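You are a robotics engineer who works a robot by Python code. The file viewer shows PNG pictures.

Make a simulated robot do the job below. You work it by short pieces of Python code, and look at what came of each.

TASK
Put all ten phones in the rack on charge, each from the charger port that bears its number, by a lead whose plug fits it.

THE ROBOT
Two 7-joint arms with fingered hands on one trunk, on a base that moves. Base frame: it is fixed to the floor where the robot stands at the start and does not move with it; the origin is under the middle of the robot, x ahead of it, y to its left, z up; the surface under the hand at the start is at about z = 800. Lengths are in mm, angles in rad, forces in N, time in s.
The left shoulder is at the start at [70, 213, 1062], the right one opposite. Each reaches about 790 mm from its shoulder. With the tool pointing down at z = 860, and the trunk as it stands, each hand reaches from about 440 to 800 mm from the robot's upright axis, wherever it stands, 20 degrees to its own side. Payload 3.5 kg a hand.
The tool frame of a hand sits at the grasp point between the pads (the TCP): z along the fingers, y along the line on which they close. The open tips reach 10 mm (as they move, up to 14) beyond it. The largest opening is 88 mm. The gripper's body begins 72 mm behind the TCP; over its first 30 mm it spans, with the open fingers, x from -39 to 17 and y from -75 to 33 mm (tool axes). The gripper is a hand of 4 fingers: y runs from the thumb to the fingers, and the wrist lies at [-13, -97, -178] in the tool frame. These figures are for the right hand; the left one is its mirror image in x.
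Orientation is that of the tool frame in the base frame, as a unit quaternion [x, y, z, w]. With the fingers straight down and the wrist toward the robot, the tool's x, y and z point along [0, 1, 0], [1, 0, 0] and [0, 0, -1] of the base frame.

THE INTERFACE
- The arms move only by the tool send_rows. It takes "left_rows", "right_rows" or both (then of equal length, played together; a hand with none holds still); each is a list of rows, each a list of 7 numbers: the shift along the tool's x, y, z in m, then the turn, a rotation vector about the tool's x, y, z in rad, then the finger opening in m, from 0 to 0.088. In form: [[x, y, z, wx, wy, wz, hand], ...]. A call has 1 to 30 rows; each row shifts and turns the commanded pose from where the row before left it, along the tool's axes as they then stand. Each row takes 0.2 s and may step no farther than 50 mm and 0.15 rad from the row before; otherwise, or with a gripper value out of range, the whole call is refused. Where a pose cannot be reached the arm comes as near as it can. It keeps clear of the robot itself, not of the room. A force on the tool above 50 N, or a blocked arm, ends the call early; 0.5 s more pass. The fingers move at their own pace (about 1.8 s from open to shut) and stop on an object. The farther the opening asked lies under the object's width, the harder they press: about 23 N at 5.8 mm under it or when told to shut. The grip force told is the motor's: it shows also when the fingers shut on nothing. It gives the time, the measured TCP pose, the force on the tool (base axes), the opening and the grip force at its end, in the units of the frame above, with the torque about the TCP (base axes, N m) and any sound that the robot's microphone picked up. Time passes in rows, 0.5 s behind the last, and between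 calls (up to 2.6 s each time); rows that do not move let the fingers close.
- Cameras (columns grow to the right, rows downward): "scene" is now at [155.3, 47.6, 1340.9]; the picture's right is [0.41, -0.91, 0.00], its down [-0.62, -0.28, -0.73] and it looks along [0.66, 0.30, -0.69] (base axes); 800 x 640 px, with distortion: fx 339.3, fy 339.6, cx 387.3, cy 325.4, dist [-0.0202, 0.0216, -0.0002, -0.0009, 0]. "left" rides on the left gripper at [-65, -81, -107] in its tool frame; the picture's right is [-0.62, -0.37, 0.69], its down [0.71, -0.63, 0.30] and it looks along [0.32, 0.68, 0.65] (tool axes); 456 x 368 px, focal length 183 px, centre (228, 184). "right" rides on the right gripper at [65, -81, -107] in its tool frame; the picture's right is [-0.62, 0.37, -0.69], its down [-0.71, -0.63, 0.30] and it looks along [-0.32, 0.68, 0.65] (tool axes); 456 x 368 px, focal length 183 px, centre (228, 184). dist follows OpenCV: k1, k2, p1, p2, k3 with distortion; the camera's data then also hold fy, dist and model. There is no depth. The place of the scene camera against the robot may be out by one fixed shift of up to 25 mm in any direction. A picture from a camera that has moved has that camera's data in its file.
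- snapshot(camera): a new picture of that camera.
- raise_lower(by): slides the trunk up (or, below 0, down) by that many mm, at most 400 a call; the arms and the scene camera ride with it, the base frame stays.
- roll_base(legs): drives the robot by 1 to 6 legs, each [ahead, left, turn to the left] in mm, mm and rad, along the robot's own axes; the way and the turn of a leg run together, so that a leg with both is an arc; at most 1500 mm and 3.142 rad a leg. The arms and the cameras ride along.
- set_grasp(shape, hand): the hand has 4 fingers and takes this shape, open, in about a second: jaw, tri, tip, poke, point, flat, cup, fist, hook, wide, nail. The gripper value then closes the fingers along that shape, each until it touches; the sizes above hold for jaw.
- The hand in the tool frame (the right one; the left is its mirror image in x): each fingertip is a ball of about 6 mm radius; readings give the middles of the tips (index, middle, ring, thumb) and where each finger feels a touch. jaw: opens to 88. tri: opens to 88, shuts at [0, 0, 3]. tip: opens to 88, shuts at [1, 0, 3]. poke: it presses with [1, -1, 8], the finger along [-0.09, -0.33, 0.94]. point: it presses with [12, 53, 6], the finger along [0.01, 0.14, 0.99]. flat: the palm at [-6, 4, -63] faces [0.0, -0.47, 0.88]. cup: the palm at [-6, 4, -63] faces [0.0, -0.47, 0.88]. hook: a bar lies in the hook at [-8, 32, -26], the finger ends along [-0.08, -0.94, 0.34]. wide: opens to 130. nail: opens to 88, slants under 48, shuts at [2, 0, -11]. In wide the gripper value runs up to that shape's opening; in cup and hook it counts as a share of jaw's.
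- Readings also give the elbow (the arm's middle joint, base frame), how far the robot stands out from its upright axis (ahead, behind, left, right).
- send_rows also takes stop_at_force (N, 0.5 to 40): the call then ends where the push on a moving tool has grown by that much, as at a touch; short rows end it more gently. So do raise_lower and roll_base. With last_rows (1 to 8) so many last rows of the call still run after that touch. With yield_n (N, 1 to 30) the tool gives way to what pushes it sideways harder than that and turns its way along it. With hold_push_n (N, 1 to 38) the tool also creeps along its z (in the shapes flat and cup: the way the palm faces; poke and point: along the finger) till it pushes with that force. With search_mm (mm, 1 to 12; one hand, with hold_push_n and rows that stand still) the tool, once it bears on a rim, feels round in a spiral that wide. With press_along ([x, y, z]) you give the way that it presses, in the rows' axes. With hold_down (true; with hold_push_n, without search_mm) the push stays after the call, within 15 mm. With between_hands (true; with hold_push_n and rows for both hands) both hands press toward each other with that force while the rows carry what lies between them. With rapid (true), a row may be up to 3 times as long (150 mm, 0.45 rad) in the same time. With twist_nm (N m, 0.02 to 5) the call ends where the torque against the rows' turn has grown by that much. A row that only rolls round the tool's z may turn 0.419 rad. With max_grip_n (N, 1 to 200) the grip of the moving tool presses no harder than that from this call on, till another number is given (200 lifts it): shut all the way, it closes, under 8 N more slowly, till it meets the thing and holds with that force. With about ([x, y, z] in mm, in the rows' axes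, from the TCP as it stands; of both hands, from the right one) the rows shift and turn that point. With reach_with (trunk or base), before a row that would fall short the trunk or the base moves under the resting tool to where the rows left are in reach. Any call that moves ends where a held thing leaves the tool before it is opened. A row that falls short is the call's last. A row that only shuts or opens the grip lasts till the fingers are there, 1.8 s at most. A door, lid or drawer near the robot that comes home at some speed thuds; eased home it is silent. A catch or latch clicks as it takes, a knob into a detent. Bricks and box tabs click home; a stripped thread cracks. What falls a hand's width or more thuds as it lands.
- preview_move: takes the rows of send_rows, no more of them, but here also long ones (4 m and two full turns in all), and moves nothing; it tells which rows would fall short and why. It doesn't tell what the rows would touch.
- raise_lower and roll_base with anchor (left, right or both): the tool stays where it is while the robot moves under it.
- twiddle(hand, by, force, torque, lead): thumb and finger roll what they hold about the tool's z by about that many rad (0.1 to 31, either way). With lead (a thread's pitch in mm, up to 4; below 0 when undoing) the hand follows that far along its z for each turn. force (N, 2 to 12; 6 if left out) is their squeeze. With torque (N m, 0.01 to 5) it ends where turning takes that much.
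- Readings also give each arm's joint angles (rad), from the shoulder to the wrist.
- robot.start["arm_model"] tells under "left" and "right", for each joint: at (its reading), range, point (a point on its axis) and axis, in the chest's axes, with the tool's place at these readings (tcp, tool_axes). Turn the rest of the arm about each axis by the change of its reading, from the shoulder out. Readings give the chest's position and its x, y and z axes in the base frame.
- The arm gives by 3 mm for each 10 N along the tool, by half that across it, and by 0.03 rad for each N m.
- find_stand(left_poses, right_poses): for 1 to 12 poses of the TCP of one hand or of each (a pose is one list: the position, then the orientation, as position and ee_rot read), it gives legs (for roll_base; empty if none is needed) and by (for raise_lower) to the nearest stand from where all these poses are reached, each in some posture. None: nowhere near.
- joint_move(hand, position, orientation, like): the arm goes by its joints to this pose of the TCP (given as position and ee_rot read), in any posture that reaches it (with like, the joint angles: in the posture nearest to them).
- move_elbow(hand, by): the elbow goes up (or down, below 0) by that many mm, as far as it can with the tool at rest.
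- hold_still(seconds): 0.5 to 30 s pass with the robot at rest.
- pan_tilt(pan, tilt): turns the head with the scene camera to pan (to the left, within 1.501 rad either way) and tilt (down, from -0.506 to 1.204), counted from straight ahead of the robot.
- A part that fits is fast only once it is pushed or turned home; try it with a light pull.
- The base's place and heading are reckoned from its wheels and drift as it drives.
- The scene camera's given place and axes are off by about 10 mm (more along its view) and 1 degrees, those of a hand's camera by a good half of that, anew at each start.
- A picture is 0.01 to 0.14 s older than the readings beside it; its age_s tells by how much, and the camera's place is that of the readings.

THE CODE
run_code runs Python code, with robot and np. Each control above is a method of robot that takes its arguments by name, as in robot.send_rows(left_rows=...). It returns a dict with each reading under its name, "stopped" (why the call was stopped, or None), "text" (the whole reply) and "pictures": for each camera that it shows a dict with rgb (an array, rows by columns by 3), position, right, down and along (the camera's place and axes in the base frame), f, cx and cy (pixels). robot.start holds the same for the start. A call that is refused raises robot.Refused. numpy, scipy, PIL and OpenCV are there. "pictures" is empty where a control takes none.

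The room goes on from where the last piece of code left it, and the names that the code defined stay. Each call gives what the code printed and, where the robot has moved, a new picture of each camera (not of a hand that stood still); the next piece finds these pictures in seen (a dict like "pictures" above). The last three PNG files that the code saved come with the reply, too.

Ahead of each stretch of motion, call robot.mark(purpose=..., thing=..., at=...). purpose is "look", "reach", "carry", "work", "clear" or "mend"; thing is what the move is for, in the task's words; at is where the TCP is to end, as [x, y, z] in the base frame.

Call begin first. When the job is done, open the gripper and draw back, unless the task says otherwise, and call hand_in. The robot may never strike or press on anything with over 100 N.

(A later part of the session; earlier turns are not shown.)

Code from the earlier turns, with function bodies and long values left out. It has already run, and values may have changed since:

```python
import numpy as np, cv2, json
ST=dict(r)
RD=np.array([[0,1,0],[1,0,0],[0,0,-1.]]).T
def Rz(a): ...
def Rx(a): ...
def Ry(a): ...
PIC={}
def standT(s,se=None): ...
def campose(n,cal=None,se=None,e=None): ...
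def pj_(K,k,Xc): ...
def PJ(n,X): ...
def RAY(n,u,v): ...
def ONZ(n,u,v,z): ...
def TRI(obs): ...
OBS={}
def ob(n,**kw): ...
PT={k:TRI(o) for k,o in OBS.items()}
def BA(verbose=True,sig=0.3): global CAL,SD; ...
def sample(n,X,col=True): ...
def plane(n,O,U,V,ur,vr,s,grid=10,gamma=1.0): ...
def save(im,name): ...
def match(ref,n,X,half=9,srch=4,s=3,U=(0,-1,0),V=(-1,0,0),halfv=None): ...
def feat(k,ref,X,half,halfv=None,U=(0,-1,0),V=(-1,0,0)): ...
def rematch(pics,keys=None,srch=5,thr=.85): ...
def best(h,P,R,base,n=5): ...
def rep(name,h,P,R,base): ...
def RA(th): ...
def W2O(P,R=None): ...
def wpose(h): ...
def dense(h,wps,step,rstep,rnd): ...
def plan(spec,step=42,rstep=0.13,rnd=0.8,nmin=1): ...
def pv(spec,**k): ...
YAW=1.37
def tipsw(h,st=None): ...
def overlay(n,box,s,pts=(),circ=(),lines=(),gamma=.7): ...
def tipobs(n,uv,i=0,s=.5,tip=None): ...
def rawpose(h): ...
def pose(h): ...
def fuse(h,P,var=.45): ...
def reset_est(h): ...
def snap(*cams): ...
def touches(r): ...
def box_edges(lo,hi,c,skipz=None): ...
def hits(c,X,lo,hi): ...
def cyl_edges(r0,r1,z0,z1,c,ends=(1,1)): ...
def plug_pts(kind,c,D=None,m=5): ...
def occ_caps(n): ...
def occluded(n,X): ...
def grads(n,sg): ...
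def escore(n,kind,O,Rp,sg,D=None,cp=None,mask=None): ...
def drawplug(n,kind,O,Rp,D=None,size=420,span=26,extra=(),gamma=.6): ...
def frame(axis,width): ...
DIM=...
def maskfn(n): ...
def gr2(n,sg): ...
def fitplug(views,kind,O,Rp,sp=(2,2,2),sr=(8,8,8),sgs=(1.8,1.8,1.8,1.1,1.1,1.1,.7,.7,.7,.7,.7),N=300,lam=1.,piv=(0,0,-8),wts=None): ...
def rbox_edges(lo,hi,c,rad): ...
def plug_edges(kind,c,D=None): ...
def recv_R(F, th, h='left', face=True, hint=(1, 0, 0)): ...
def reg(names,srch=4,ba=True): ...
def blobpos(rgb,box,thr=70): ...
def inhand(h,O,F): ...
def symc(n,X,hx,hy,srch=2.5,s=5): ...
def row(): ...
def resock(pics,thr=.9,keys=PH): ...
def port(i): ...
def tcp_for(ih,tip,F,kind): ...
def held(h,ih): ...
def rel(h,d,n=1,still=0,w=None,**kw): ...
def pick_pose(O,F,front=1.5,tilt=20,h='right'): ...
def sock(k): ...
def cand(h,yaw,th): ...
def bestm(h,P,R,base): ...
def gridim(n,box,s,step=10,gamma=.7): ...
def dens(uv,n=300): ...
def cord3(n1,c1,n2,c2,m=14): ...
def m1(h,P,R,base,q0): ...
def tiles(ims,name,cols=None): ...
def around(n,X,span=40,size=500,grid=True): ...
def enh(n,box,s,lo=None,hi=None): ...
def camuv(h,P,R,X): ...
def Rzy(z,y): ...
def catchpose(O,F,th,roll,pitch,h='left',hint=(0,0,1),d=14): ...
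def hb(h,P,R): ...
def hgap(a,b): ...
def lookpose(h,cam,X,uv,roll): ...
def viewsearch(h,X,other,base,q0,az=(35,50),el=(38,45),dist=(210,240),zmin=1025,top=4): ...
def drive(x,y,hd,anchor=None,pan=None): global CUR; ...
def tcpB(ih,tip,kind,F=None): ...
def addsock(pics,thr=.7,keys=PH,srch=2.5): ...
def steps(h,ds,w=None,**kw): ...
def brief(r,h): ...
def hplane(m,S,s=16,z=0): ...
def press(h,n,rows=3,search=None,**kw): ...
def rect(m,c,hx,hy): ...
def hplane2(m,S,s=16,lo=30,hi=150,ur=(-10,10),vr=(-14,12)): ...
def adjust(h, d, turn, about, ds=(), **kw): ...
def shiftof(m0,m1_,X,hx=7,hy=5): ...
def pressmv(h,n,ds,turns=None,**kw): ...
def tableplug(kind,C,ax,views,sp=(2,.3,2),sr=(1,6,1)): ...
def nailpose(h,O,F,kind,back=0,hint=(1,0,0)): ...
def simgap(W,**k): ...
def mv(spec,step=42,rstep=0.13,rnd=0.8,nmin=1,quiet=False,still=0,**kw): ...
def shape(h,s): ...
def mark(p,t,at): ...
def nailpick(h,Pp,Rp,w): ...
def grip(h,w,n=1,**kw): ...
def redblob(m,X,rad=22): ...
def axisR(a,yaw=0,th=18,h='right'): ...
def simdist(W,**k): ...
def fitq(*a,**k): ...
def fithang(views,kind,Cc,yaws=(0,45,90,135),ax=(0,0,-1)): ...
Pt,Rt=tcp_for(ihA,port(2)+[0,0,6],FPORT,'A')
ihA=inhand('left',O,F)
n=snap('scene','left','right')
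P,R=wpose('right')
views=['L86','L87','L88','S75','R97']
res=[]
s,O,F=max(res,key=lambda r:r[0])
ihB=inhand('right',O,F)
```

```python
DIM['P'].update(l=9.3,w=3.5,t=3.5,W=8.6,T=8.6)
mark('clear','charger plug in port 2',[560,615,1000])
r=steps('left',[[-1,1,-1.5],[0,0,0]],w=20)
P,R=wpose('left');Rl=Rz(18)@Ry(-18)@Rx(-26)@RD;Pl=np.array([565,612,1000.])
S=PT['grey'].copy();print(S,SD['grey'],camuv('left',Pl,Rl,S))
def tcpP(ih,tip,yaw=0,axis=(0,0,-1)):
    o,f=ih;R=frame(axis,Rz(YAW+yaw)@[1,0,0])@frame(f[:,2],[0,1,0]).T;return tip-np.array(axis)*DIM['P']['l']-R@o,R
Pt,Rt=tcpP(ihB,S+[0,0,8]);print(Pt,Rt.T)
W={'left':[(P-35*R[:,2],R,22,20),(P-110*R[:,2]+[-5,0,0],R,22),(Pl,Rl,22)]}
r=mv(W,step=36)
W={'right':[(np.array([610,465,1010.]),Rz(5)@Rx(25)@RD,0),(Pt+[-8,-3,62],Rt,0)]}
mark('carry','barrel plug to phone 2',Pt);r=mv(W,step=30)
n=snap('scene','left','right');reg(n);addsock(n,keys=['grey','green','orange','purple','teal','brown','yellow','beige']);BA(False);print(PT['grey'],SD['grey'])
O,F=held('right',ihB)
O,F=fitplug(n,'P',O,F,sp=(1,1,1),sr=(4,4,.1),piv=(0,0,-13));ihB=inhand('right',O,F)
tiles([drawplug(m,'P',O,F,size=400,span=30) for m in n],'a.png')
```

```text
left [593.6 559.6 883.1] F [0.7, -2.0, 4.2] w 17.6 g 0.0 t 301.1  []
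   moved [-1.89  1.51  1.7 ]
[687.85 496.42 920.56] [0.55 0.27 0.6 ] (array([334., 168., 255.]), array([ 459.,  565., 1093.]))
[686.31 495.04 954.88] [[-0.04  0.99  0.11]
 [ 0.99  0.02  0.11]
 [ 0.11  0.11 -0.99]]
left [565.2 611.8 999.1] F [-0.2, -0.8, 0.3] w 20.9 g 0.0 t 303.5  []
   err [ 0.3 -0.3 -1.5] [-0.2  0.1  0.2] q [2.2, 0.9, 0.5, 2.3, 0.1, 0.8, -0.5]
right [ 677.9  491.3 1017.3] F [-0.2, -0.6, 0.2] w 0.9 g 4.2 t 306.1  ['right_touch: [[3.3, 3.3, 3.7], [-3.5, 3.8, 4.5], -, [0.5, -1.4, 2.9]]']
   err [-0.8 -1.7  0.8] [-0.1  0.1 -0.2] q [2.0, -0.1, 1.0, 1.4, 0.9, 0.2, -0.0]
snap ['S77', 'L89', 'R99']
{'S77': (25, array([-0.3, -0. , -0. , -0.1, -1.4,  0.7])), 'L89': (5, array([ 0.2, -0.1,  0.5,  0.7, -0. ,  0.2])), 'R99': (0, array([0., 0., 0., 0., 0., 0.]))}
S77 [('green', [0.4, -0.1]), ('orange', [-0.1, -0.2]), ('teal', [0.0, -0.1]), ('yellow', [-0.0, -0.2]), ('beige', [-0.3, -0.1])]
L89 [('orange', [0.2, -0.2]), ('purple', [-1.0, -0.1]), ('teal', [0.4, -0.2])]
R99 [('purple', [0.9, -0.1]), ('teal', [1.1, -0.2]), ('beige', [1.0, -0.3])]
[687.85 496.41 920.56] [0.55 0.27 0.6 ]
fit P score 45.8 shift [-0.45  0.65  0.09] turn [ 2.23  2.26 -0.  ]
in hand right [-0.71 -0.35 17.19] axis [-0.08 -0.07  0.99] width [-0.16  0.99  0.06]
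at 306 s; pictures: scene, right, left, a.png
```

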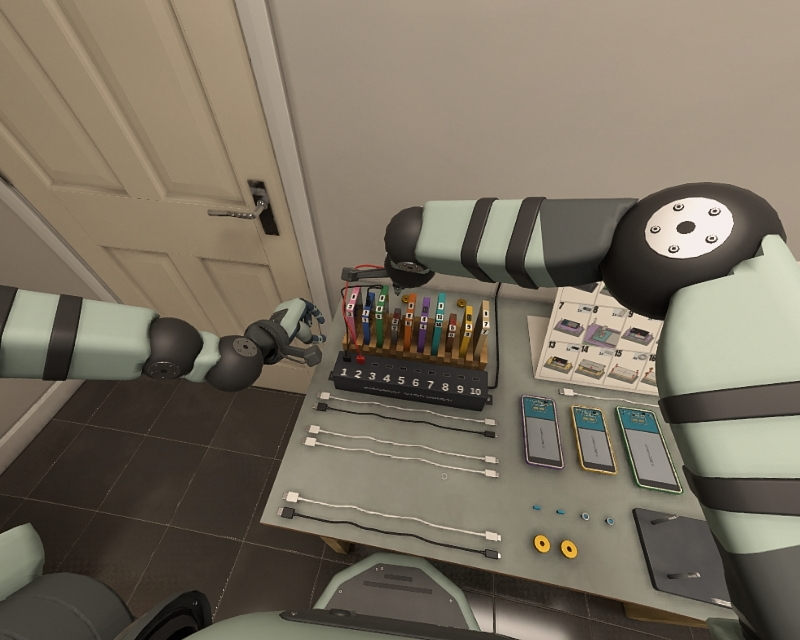

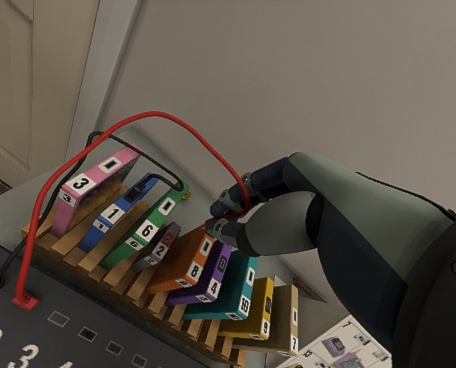

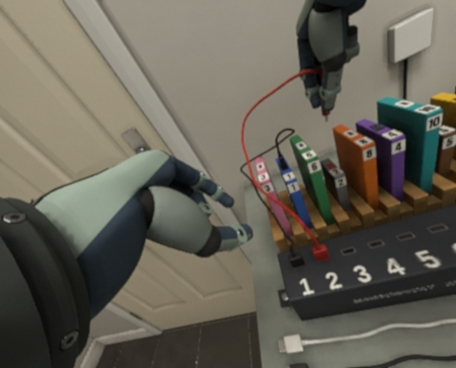

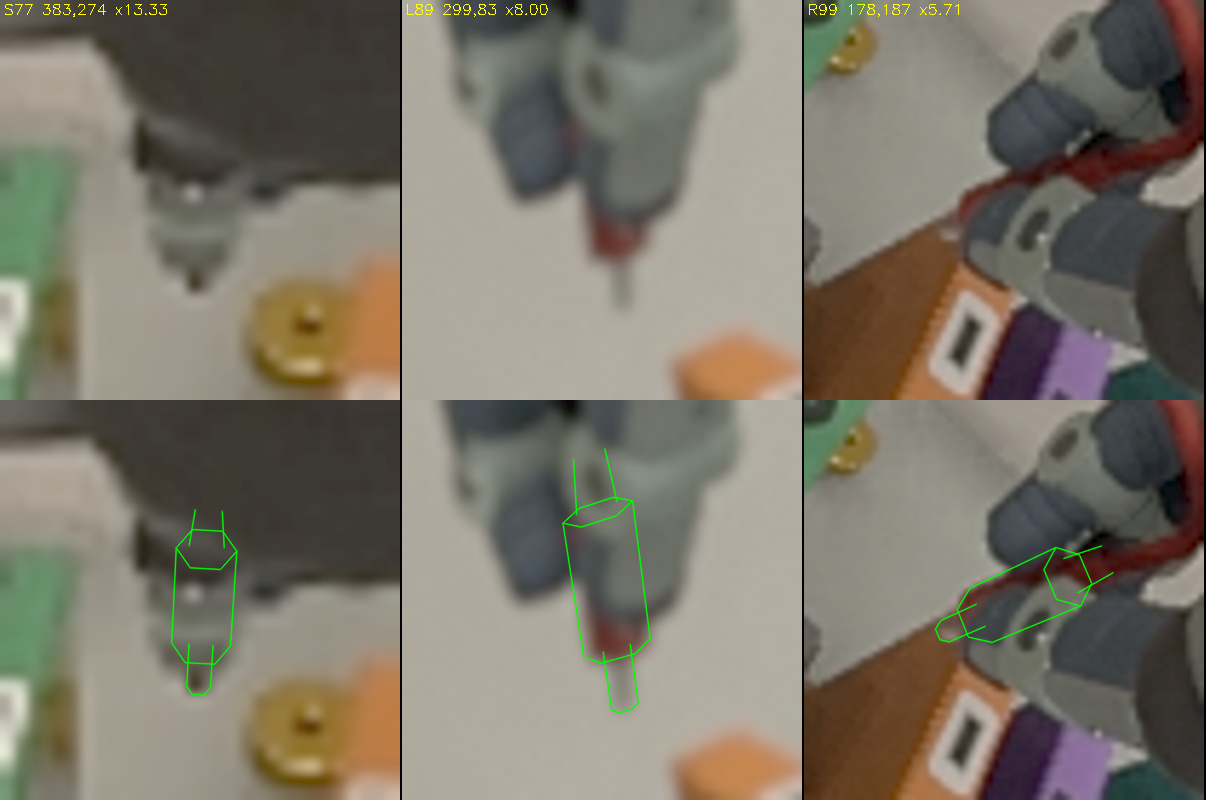

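```python
print(ST['right_fingertips'])
for m in n:
    X,q=symc(m,PT['grey'],7,5,srch=2.5);print(m,None if X is None else (X-PT['grey']).round(1),q)
    if X is not None and q>.55 and np.abs(X-PT['grey']).max()<1.5: OBS['grey'][m]=PJ(m,X)
BA(False);S=PT['grey'].copy();print(S)
Pt,Rt=tcpP(ihB,S+[0,0,5])
r=mv({'right':[(Pt+[0,0,40],Rt,0)]},step=25)
r=mv({'right':[(Pt,Rt,0)]},step=8,stop_at_force=4,still=1)
n=snap('scene','left','right');reg(n);addsock(n,keys=['green','orange','purple','teal','yellow','beige']);BA(False)
O,F=held('right',ihB)
O,F=fitplug(n,'P',O,F,sp=(1,1,1),sr=(4,4,.1),piv=(0,0,-13));ihB=inhand('right',O,F);print('tip-sock',O+9.3*F[:,2]-S,F[:,2],ST['right_fingertips'])
tiles([drawplug(m,'P',O,F,size=420,span=34,extra=[(S,1.5)]) for m in n],'a.png')
```

```text
[[7.0, 5.8, 2.9], [-6.3, 5.7, 2.8], [-21.0, -3.2, -53.1], [1.0, -7.6, 3.7]]
S77 [0.5 0.4 0. ] 0.5797789096832275
L89 [0.9 0.3 0. ] 0.5820071697235107
R99 [-0.2  0.1  0. ] 0.7423936128616333
[687.79 496.52 920.71]
right [686.4 496.  991.8] F [-0.5, -0.6, 0.0] w 0.9 g 4.4 t 307.0  ['right_touch: [[4.3, 4.8, 3.2], [-4.6, 4.4, 4.5], -, [-0.1, -2.6, 2.6]]']
   err [-1.7  0.5 -1.4] [-0.1 -0.2  0. ] q [1.9, -0.1, 1.0, 1.2, 0.9, 0.2, -0.1]
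right [687.3 496.3 952. ] F [0.0, 0.4, -0.8] w 0.9 g 4.5 t 309.1  ['right_touch: [[3.2, 4.9, 2.7], [-3.6, 4.1, 3.6], -, [0.8, -1.9, 2.7]]']
   err [ 1.1  1.5 -0.5] [-0.2  0.3  0. ] q [1.8, -0.2, 1.0, 1.2, 0.9, 0.2, -0.1]
snap ['S78', 'L90', 'R100']
{'S78': (25, array([-0.3,  0. , -0. , -0.1, -1.2,  0.6])), 'L90': (5, array([ 0.2, -0.1,  0.5,  0.7,  0. ,  0.1])), 'R100': (0, array([0., 0., 0., 0., 0., 0.]))}
S78 [('teal', [-0.0, -0.1]), ('yellow', [0.0, -0.2])]
L90 [('purple', [-0.5, -0.2]), ('teal', [0.6, -0.4])]
R100 [('green', [0.0, 0.0]), ('purple', [-0.5, -0.1]), ('teal', [-0.4, -0.2]), ('yellow', [-0.1, 0.2])]
fit P score 30.2 shift [ 0.32 -0.28 -0.39] turn [0.31 1.08 0.  ]
in hand right [-0.43  0.29 16.86] axis [-0.08 -0.05  1.  ] width [-0.16  0.99  0.04]
tip-sock [1.13 1.24 5.03] [ 0.02 -0.   -1.  ] [[7.0, 5.8, 2.9], [-6.3, 5.7, 2.8], [-21.0, -3.2, -53.1], [1.0, -7.6, 3.7]]
at 309 s; pictures: scene, right, a.png
```

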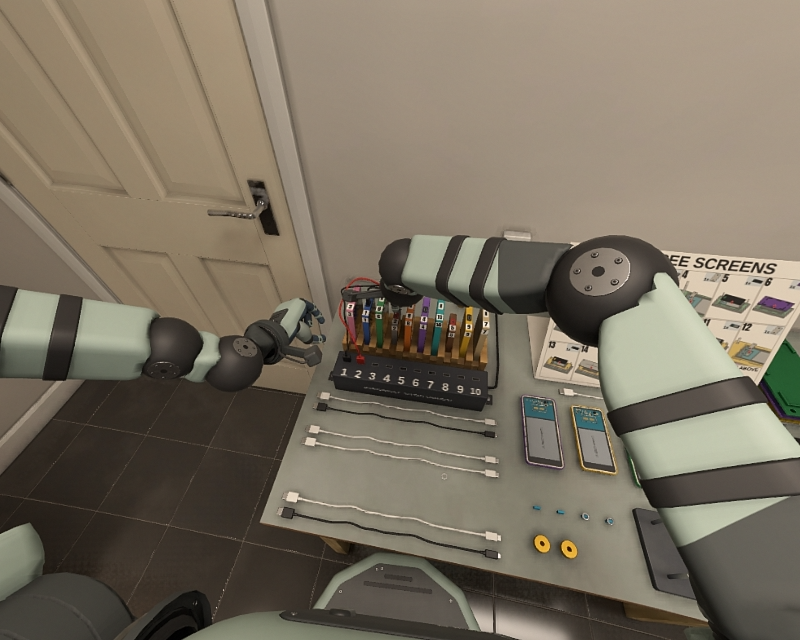

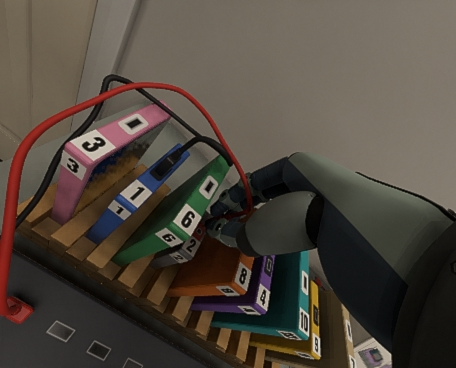

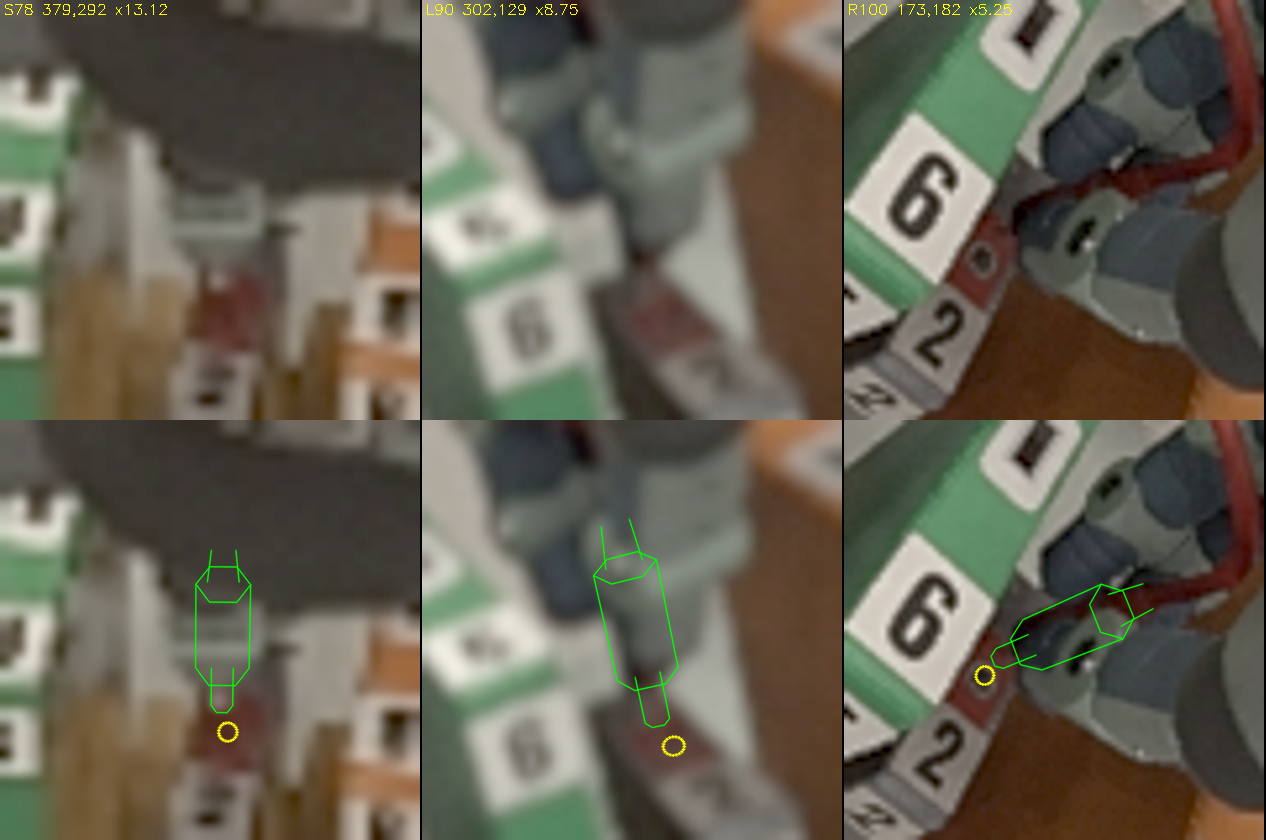

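```python
def zoom(m,box,s,lo=5,hi=110,lines=(),circ=(),pts=()):
    x0,y0,x1,y1=box;a=PIC[m]['p']['rgb'][y0:y1,x0:x1].astype(float)
    im=cv2.resize((np.clip((a-lo)/(hi-lo),0,1)**.8*255).astype(np.uint8),None,fx=s,fy=s,interpolation=cv2.INTER_CUBIC);f=lambda X:tuple(int(round(v)) for v in (PJ(m,X)-[x0,y0])*s*16)
    for a_,b_ in lines: cv2.line(im,f(a_),f(b_),(0,255,0),1,cv2.LINE_AA,4)
    for X in pts: cv2.circle(im,f(X),40,(255,255,0),-1,cv2.LINE_AA,4)
    cv2.putText(im,'%s %d,%d x%g'%(m,x0,y0,s),(3,14),0,.5,(255,255,0),1);return im
tip=O+9.3*F[:,2]
tiles([zoom('R100',(190,212,222,244),18),zoom('R100',(190,212,222,244),18,pts=[S,tip,tip-[0,0,5],O]),zoom('L90',(316,150,344,178),20,hi=150,pts=[S,tip])],'a.png')
for d in np.eye(3): print(PJ('R100',S+d)-PJ('R100',S),PJ('L90',S+d)-PJ('L90',S))
```

```text
[ 0.5  -0.86] [-0.3  -0.34]
[-0.79 -0.71] [-0.74  0.27]
[ 0.63 -0.27] [-0.12 -0.56]
at 309 s; pictures: a.png
```

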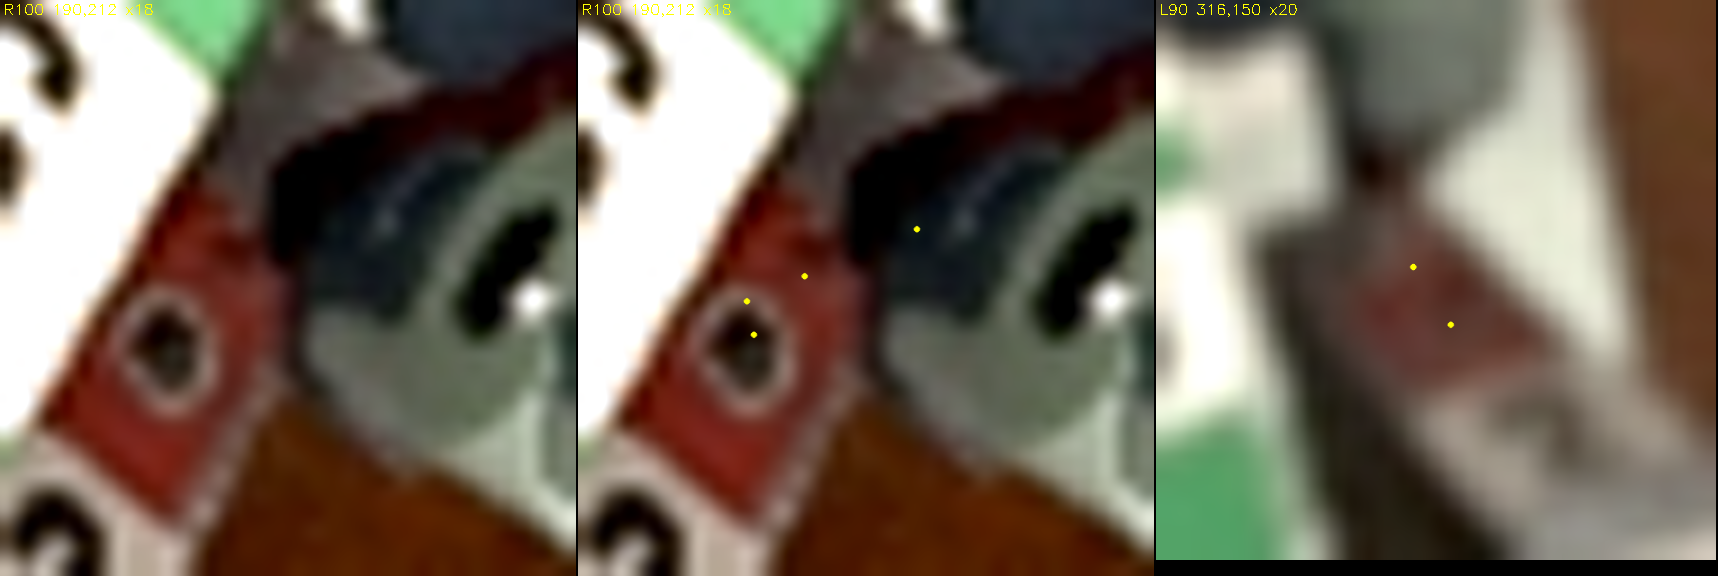

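```python
mark('work','barrel plug into phone 2',Pt-[0,0,14])
r=steps('right',[[-2,-1.4,-1],[0,0,-1.5]]+[[0,0,-1.3]]*6,stop_at_force=2.5)
n=snap('left','right');print(ST['right_fingertips'])
O,F=held('right',ihB);tip=O+9.3*F[:,2];print(tip-S)
tiles([zoom(n[1],(190,206,226,242),16),zoom(n[0],(314,148,346,180),18,hi=150,pts=[S,tip]),overlay(n[0],(290,90,370,170),7)],'a.png')
```

```text
right [686.9 495.  945.5] F [0.8, 0.1, 0.0] w 2.9 g 4.8 t 311.3 stopped in row 8 (right hand): the force on the tool changed by as muc ['right_touch: [[3.8, 4.5, 3.2], [-4.2, 5.2, 4.6], -, [-0.7, -2.5, 1.7]]']
   moved [-0.47 -1.93 -6.33]
snap ['L91', 'R101']
[[7.8, 6.8, 3.3], [-6.3, 5.7, 2.8], [-21.1, -4.6, -54.1], [1.6, -7.0, 1.3]]
[ 0.41 -0.2  -1.75]
at 311 s; pictures: scene, right, a.png
```

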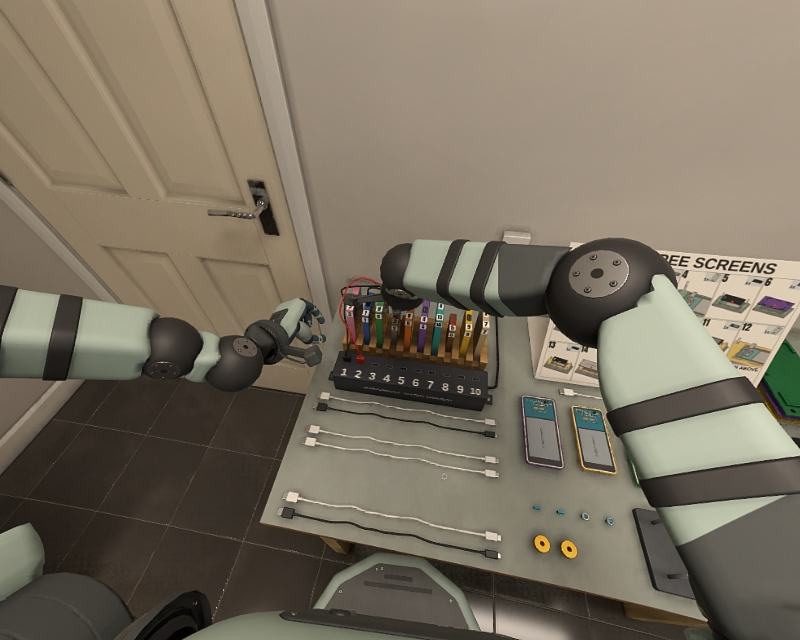

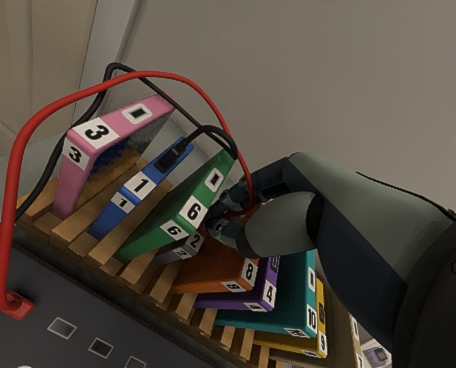

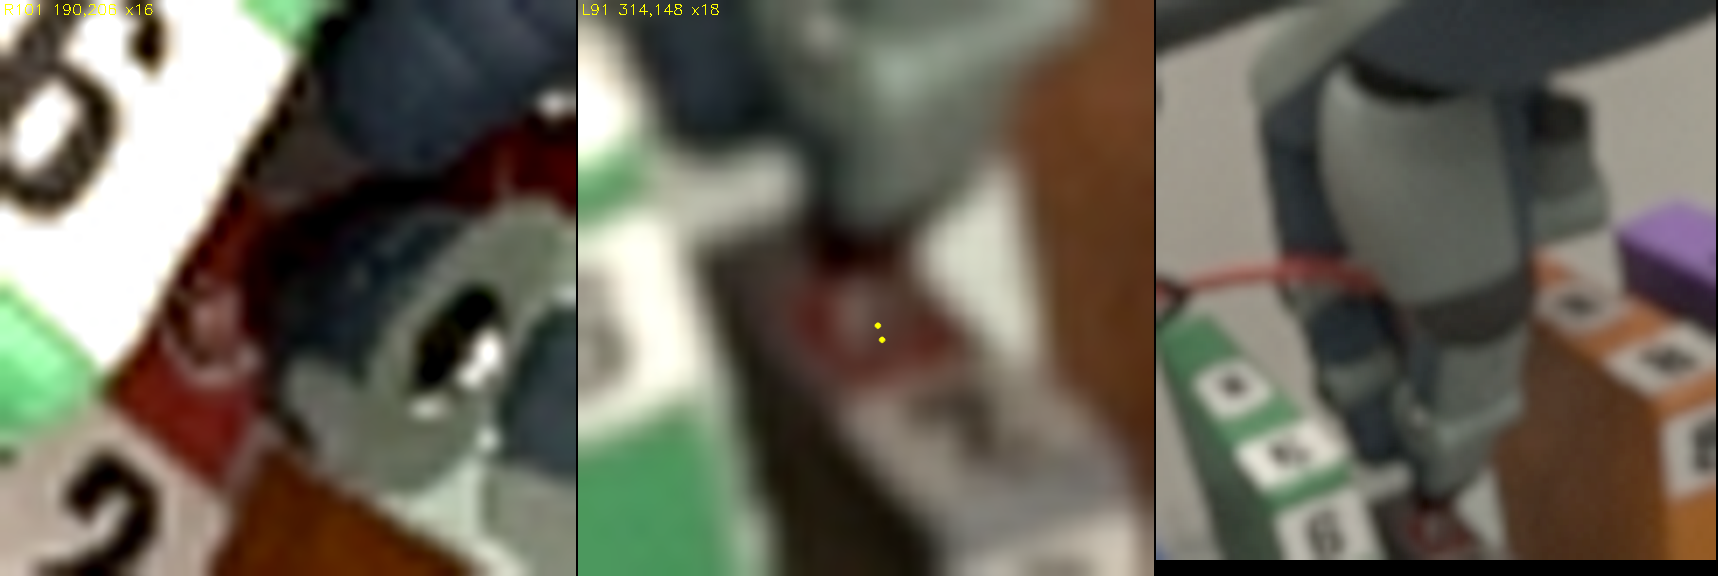

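```python
r=pressmv('right',15,[[0,0,0],[-.5,-.2,0],[-.5,-.2,0],[-.4,-.2,0],[0,0,0],[0,0,0]],max_grip_n=9)
n=snap('left','right');print(ST['right_fingertips'])
O,F=held('right',ihB);tip=O+9.3*F[:,2];print(tip-S)
tiles([zoom(n[1],(190,206,226,242),16),zoom(n[0],(314,148,346,180),18,hi=150,pts=[S,tip]),overlay(n[0],(290,90,370,170),7)],'a.png')
```

```text
right [683.6 496.2 936.9] F [-2.3, 0.6, 12.5] w 2.5 g 8.7 t 312.8  ['right_mean force: [-1.34, 0.16, 11.66]', 'right_touch: [[4.3, 5.5, 3.0], [-4.6, 4.6, 3.0], -, [1.3, 0.8, 1.9]]']
   moved [-3.1   0.71 -8.15]
snap ['L92', 'R102']
[[6.6, 7.4, 4.0], [-8.5, 4.6, 1.7], [-21.3, -2.9, -55.5], [2.6, -3.3, 0.9]]
[-1.62  0.89 -9.65]
at 313 s; pictures: scene, right, a.png
```

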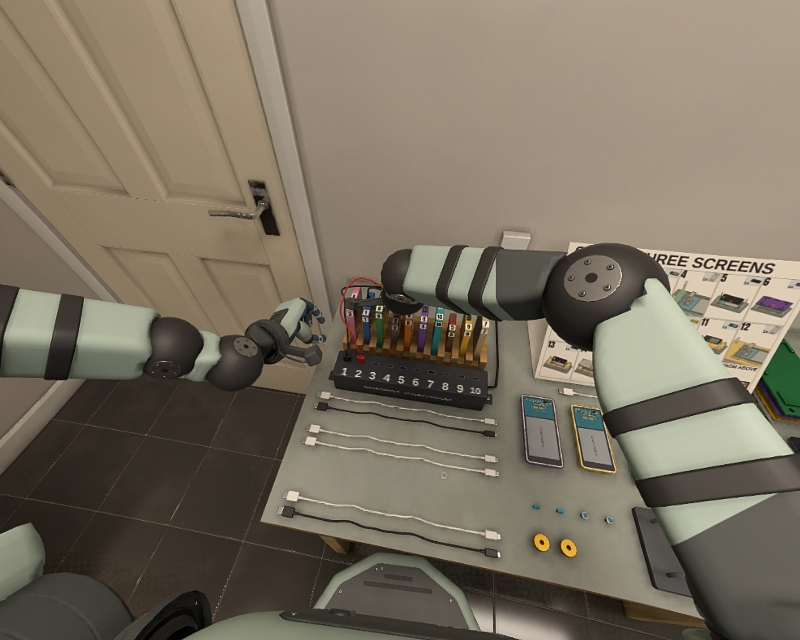

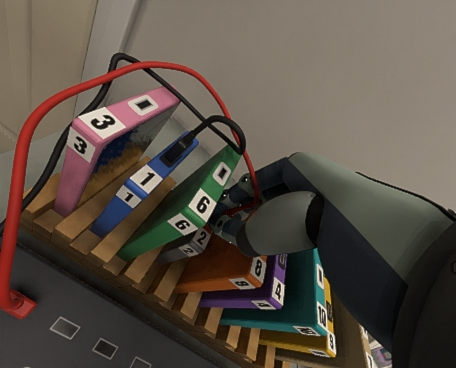

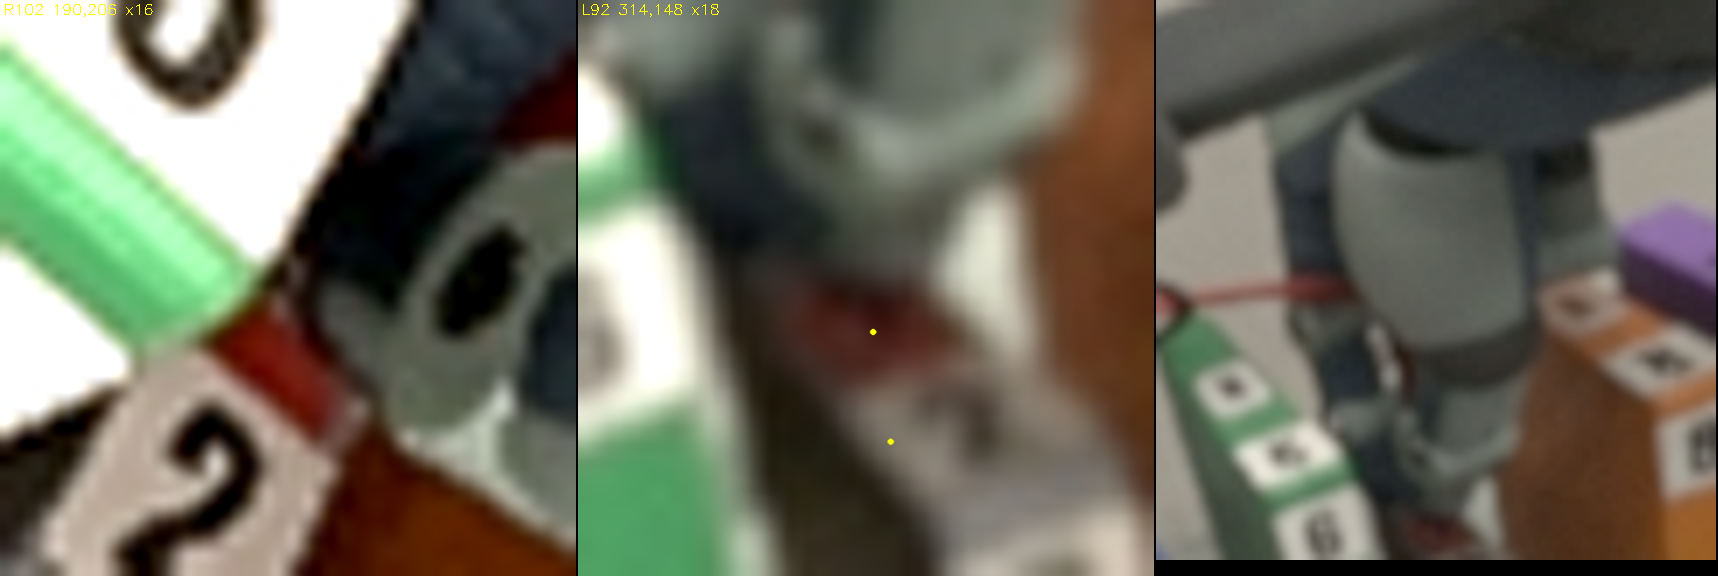

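```python
r=pressmv('right',18,[[.8,-.3,0],[.8,-.3,0],[0,0,0],[0,0,0]])
n=snap('left','right');print(ST['right_fingertips'])
O,F=held('right',ihB);tip=O+9.3*F[:,2];print(tip-S)
tiles([zoom(n[1],(190,196,236,242),12),zoom(n[0],(314,148,346,180),17,hi=150,pts=[S,tip]),overlay(n[0],(290,90,370,170),7)],'a.png')
```

```text
right [685.3 495.8 935.3] F [-3.8, 0.5, 16.5] w 2.5 g 8.6 t 313.8  ['right_mean force: [-3.26, 0.45, 15.21]', 'right_touch: [[4.3, 6.5, 2.4], [-4.4, 5.0, 2.1], [-25.6, 14.0, -24.5], [0.6, 1.5, 1.2]]']
   moved [ 0.84 -0.66 -1.83]
snap ['L93', 'R103']
[[8.1, 7.0, 3.6], [-8.2, 3.1, 0.8], [-21.3, -2.9, -55.5], [2.6, -3.3, 0.9]]
[ -0.04  -0.22 -10.83]
at 314 s; pictures: scene, a.png
```

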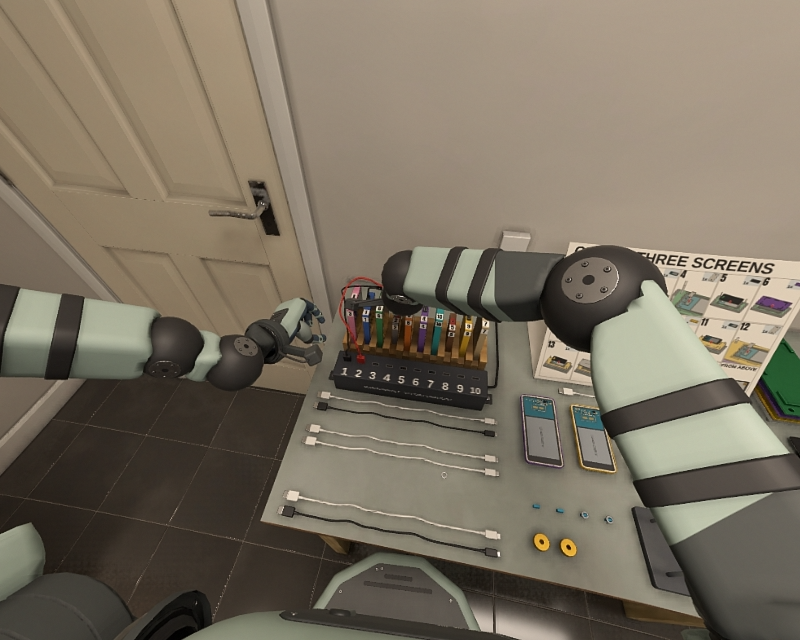

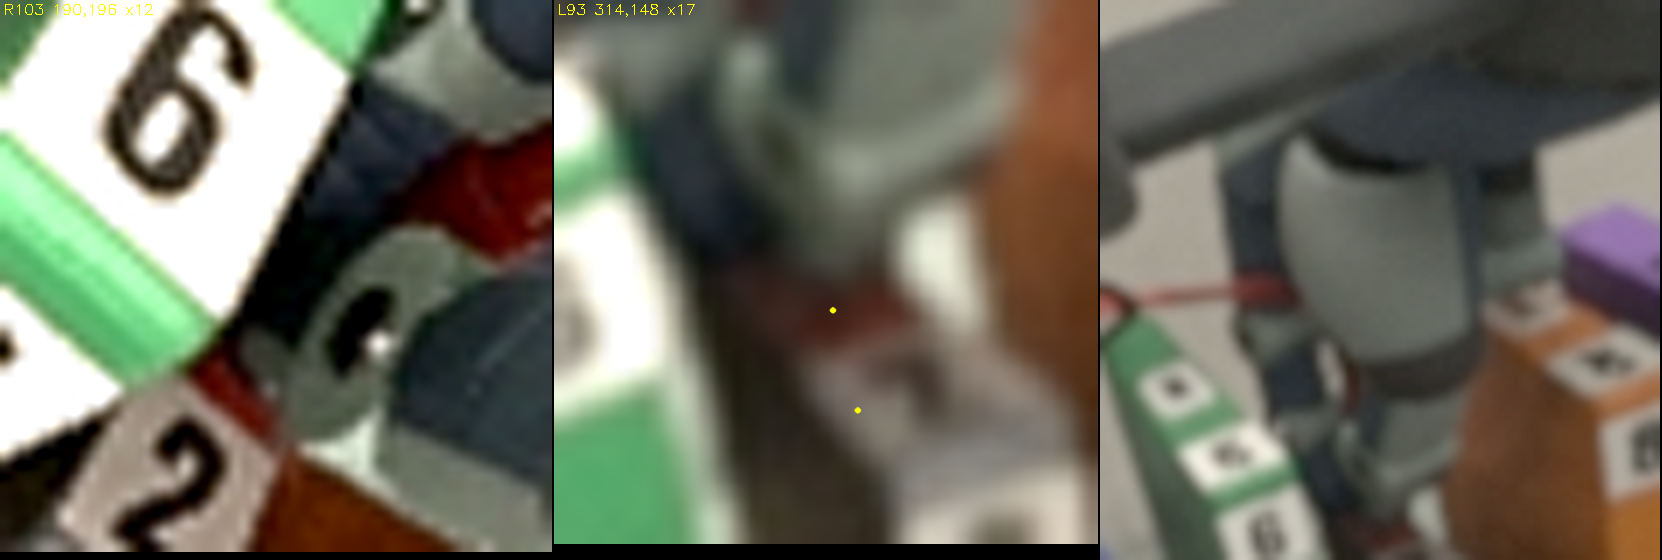

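```python
mark('mend','barrel plug into phone 2',wpose('right')[0]+[0,0,14])
r=steps('right',[[-1.2,0,5],[-1.2,0,4.5],[0,0,0]],max_grip_n=4)
r=grip('right',12,3)
n=snap('scene','left','right');print(ST['right_fingertips'])
tiles([zoom(n[2],(190,196,246,252),10),overlay(n[1],(300,120,360,180),9.3)],'a.png')
```

```text
right [684.1 494.9 936. ] F [-1.4, 0.0, 3.8] w 1.5 g 4.1 t 314.7  ['right_touch: [[5.6, 7.4, 4.7], [-3.8, 5.2, 4.1], -, [0.9, 0.4, 1.7]]']
   moved [-1.75 -0.43  0.05]
right [684.1 494.9 936. ] F [0.0, 0.9, 2.4] w 12.3 g 0.0 t 316.3  ['right_mean force: [-0.77, 0.38, 2.7]', 'right_touch: [-, -, [-26.5, 20.7, -23.1], -]']
   tips [[7.6, 12.5, 3.0], [-7.5, 12.0, 4.0], [-21.1, -6.0, -45.3], [0.1, -11.2, 3.2]]
snap ['S79', 'L94', 'R104']
[[7.6, 12.5, 3.0], [-7.5, 12.0, 4.0], [-21.1, -6.0, -45.3], [0.1, -11.2, 3.2]]
at 316 s; pictures: scene, right, a.png
```

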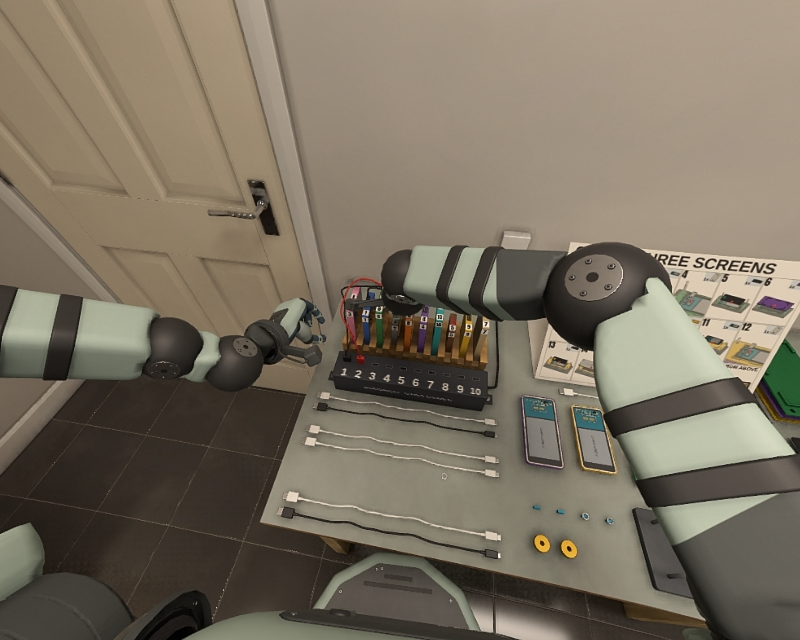

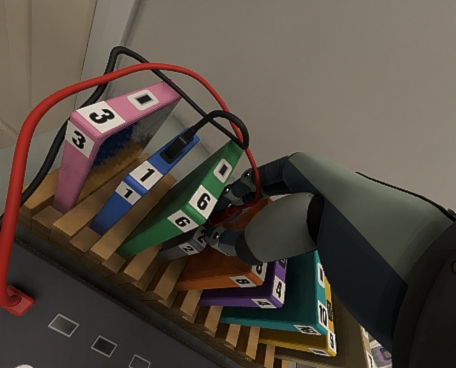

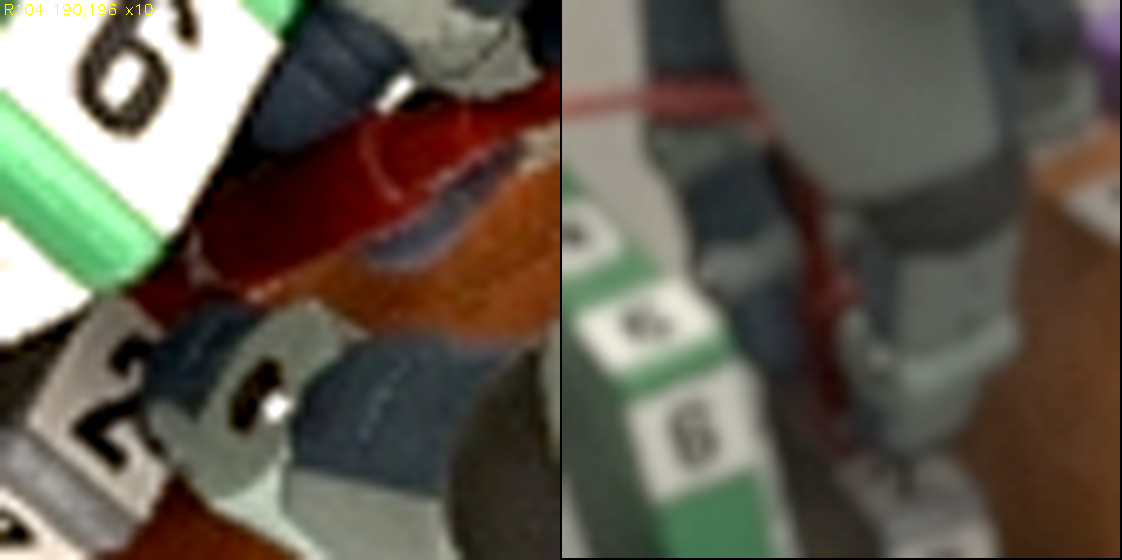

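```python
reg(n);addsock(n,keys=['green','pink','purple','teal','yellow','beige']);BA(False)
for dz in(1,4):
    O,F=fitplug(n[1:],'P',S+[0,0,dz],frame([0,0,-1],[1,0,0]),sp=(.7,1.,3),sr=(6,6,.1),piv=(0,0,3));print(O-S,F[:,2],'shoulder',O-20*F[:,2]);inhand('right',O-20*F[:,2],F)
tiles([drawplug(m,'P',O,F,size=420,span=26,extra=[(S,3)],gamma=.45) for m in n[1:]],'a.png')
```

```text
{'S79': (26, array([-0.3, -0. , -0.1, -0.2, -1.2,  0.6])), 'L94': (5, array([ 0.2, -0.4,  0.7,  1. , -0.2, -0.2])), 'R104': (0, array([0., 0., 0., 0., 0., 0.]))}
S79 []
L94 [('pink', [0.9, 0.2]), ('purple', [-0.1, 0.1]), ('teal', [0.4, -0.3])]
R104 [('green', [0.1, 1.1])]
fit P score 32.9 shift [ 0.26 -0.17 -3.  ] turn [-0.67 -2.45 -0.  ]
[0.39 0.2  4.  ] [-0.04 -0.01 -1.  ] shoulder [689.04 496.96 944.7 ]
in hand right [ 2.69  5.51 -8.56] axis [-0.08 -0.11  0.99] width [-0.03  0.99  0.11]
fit P score 34.4 shift [ 0.13 -0.2  -0.56] turn [-1.03 -1.82 -0.  ]
[0.22 0.25 4.56] [-0.03 -0.02 -1.  ] shoulder [688.65 497.13 945.26]
in hand right [ 2.92  5.16 -9.14] axis [-0.09 -0.1   0.99] width [-0.03  0.99  0.1 ]
at 316 s; pictures: a.png
```

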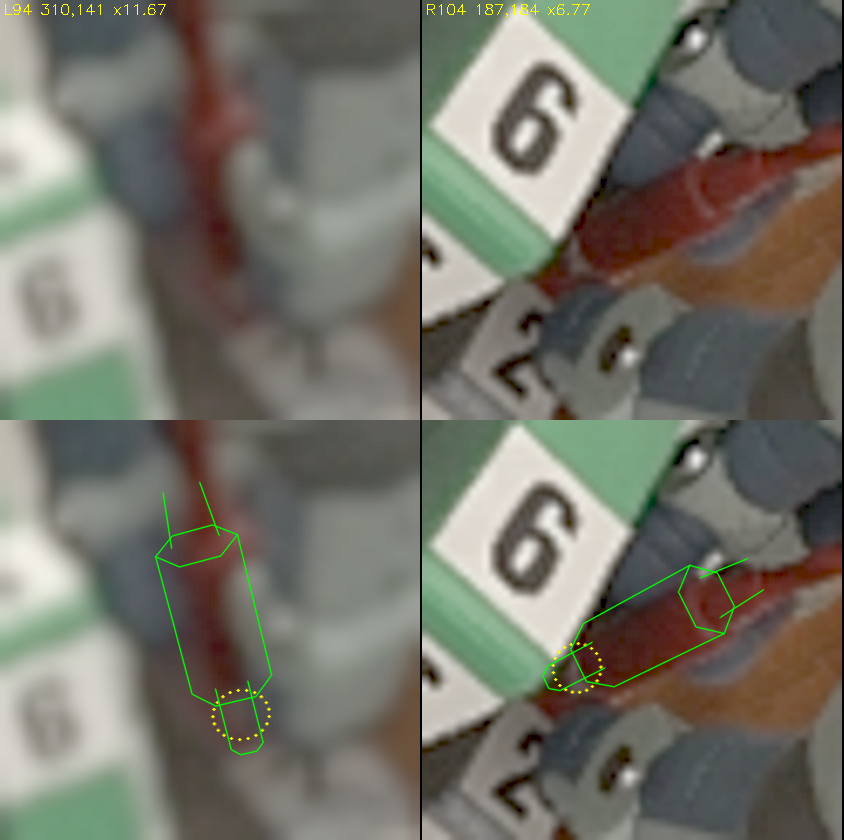

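```python
sh=np.array([688.8,497.,946.]);Rn=frame([0,0,-1],Rz(YAW)@[1,0,0])@frame([-.05,-.02,1],[0,1,0]).T;Pn=sh+[0,0,6]-Rn@[0,-.5,3]
P,R=wpose('right')
r=mv({'right':[(P+[.5,0,7],R,12),(Pn+[0,0,1.5],Rn,12)]},step=8,still=1)
n=snap('left','right');reg(n);addsock(n,keys=['green','pink','purple','teal','yellow','beige']);BA(False)
O,F=fitplug(n,'P',O,F,sp=(.7,1.,1.5),sr=(5,5,.1),piv=(0,0,3));print(O-S,F[:,2],'shoulder',O-20*F[:,2]);ih=inhand('right',O-20*F[:,2],F)
tiles([drawplug(m,'P',O,F,size=420,span=30,extra=[(S,3)],gamma=.45) for m in n],'a.png')
```

```text
right [689.1 496.4 956.3] F [0.4, -0.7, 0.5] w 12.1 g 0.1 t 317.6  []
   err [-0.5 -1.2 -0.5] [0.4 0.1 0.1] q [1.8, -0.2, 0.9, 1.1, 0.9, 0.1, -0.1]
snap ['L95', 'R105']
{'L95': (5, array([ 0.2, -0.5,  0.8,  1.2, -0.2, -0.3])), 'R105': (0, array([0., 0., 0., 0., 0., 0.]))}
L95 [('pink', [0.9, 0.2]), ('purple', [-0.0, -0.1]), ('teal', [0.4, -0.4])]
R105 [('green', [0.3, 0.1]), ('pink', [0.4, -0.1]), ('teal', [-0.0, 1.0])]
fit P score 50.5 shift [-0.07  0.71 -0.46] turn [ 2.13 -1.3   0.  ]
[ 0.24 -0.56  5.04] [-0.05  0.02 -1.  ] shoulder [689.12 495.57 945.72]
in hand right [-1.37 -0.29 10.49] axis [-0.04 -0.07  1.  ] width [-0.03  1.    0.07]
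at 318 s; pictures: scene, right, a.png
```

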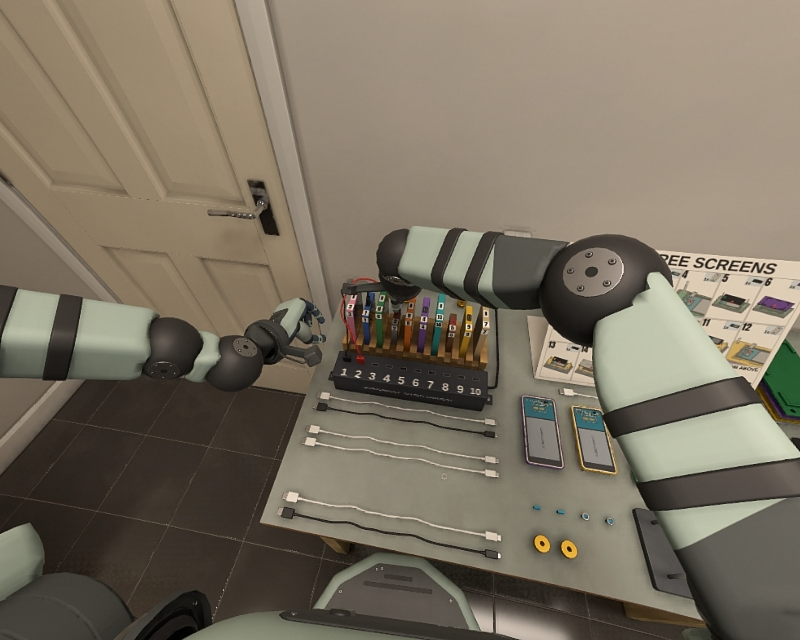

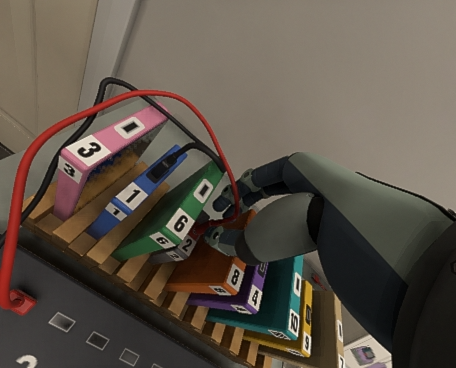

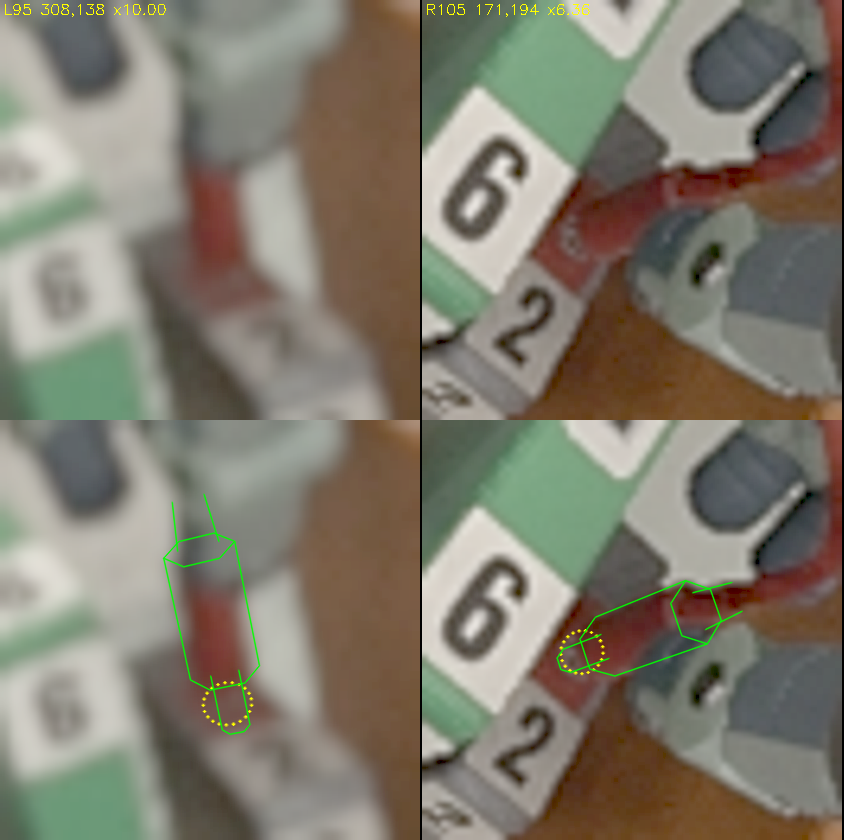

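```python
P,R=wpose('right');r=steps('right',[R@[-.8,0,1.5]]);r=grip('right',0,1,max_grip_n=6)
mark('work','barrel plug into phone 2',P-[0,0,8])
r=pressmv('right',16,[[0,0,0]]*6)
n=snap('left','right');print(ST['right_fingertips'])
tiles([zoom(n[1],(186,196,242,252),10),overlay(n[0],(300,120,360,180),9.3)],'a.png')
```

```text
right [689.  496.1 954.4] F [0.0, 0.8, -0.8] w 12.1 g 0.0 t 318.2  []
   moved [-0.19 -0.21 -1.87]
right [689.  496.1 954.4] F [-0.9, -0.1, -0.1] w 0.1 g 4.0 t 319.3  ['right_mean force: [-0.16, -0.18, 0.41]', 'right_touch: [[1.8, 5.0, 4.0], -, -, [-1.5, 2.2, 2.8]]']
   tips [[7.5, 3.2, 3.3], [-8.2, 1.6, 2.6], [-20.7, -4.8, -48.6], [0.2, -3.1, 1.4]]
right [689.4 496.7 951. ] F [-2.5, 0.6, 17.1] w 0.1 g 4.8 t 320.8  ['right_mean force: [-1.74, -0.09, 10.78]', 'right_touch: [[2.8, 2.3, 6.1], [-4.3, 1.3, 4.6], -, [-1.4, -0.2, 4.7]]']
   moved [ 0.4  0.6 -3.4]
snap ['L96', 'R106']
[[6.1, 1.2, 2.8], [-8.1, -2.1, 2.3], [-20.4, -3.9, -53.0], [0.4, -1.6, 1.3]]
at 321 s; pictures: scene, right, a.png
```

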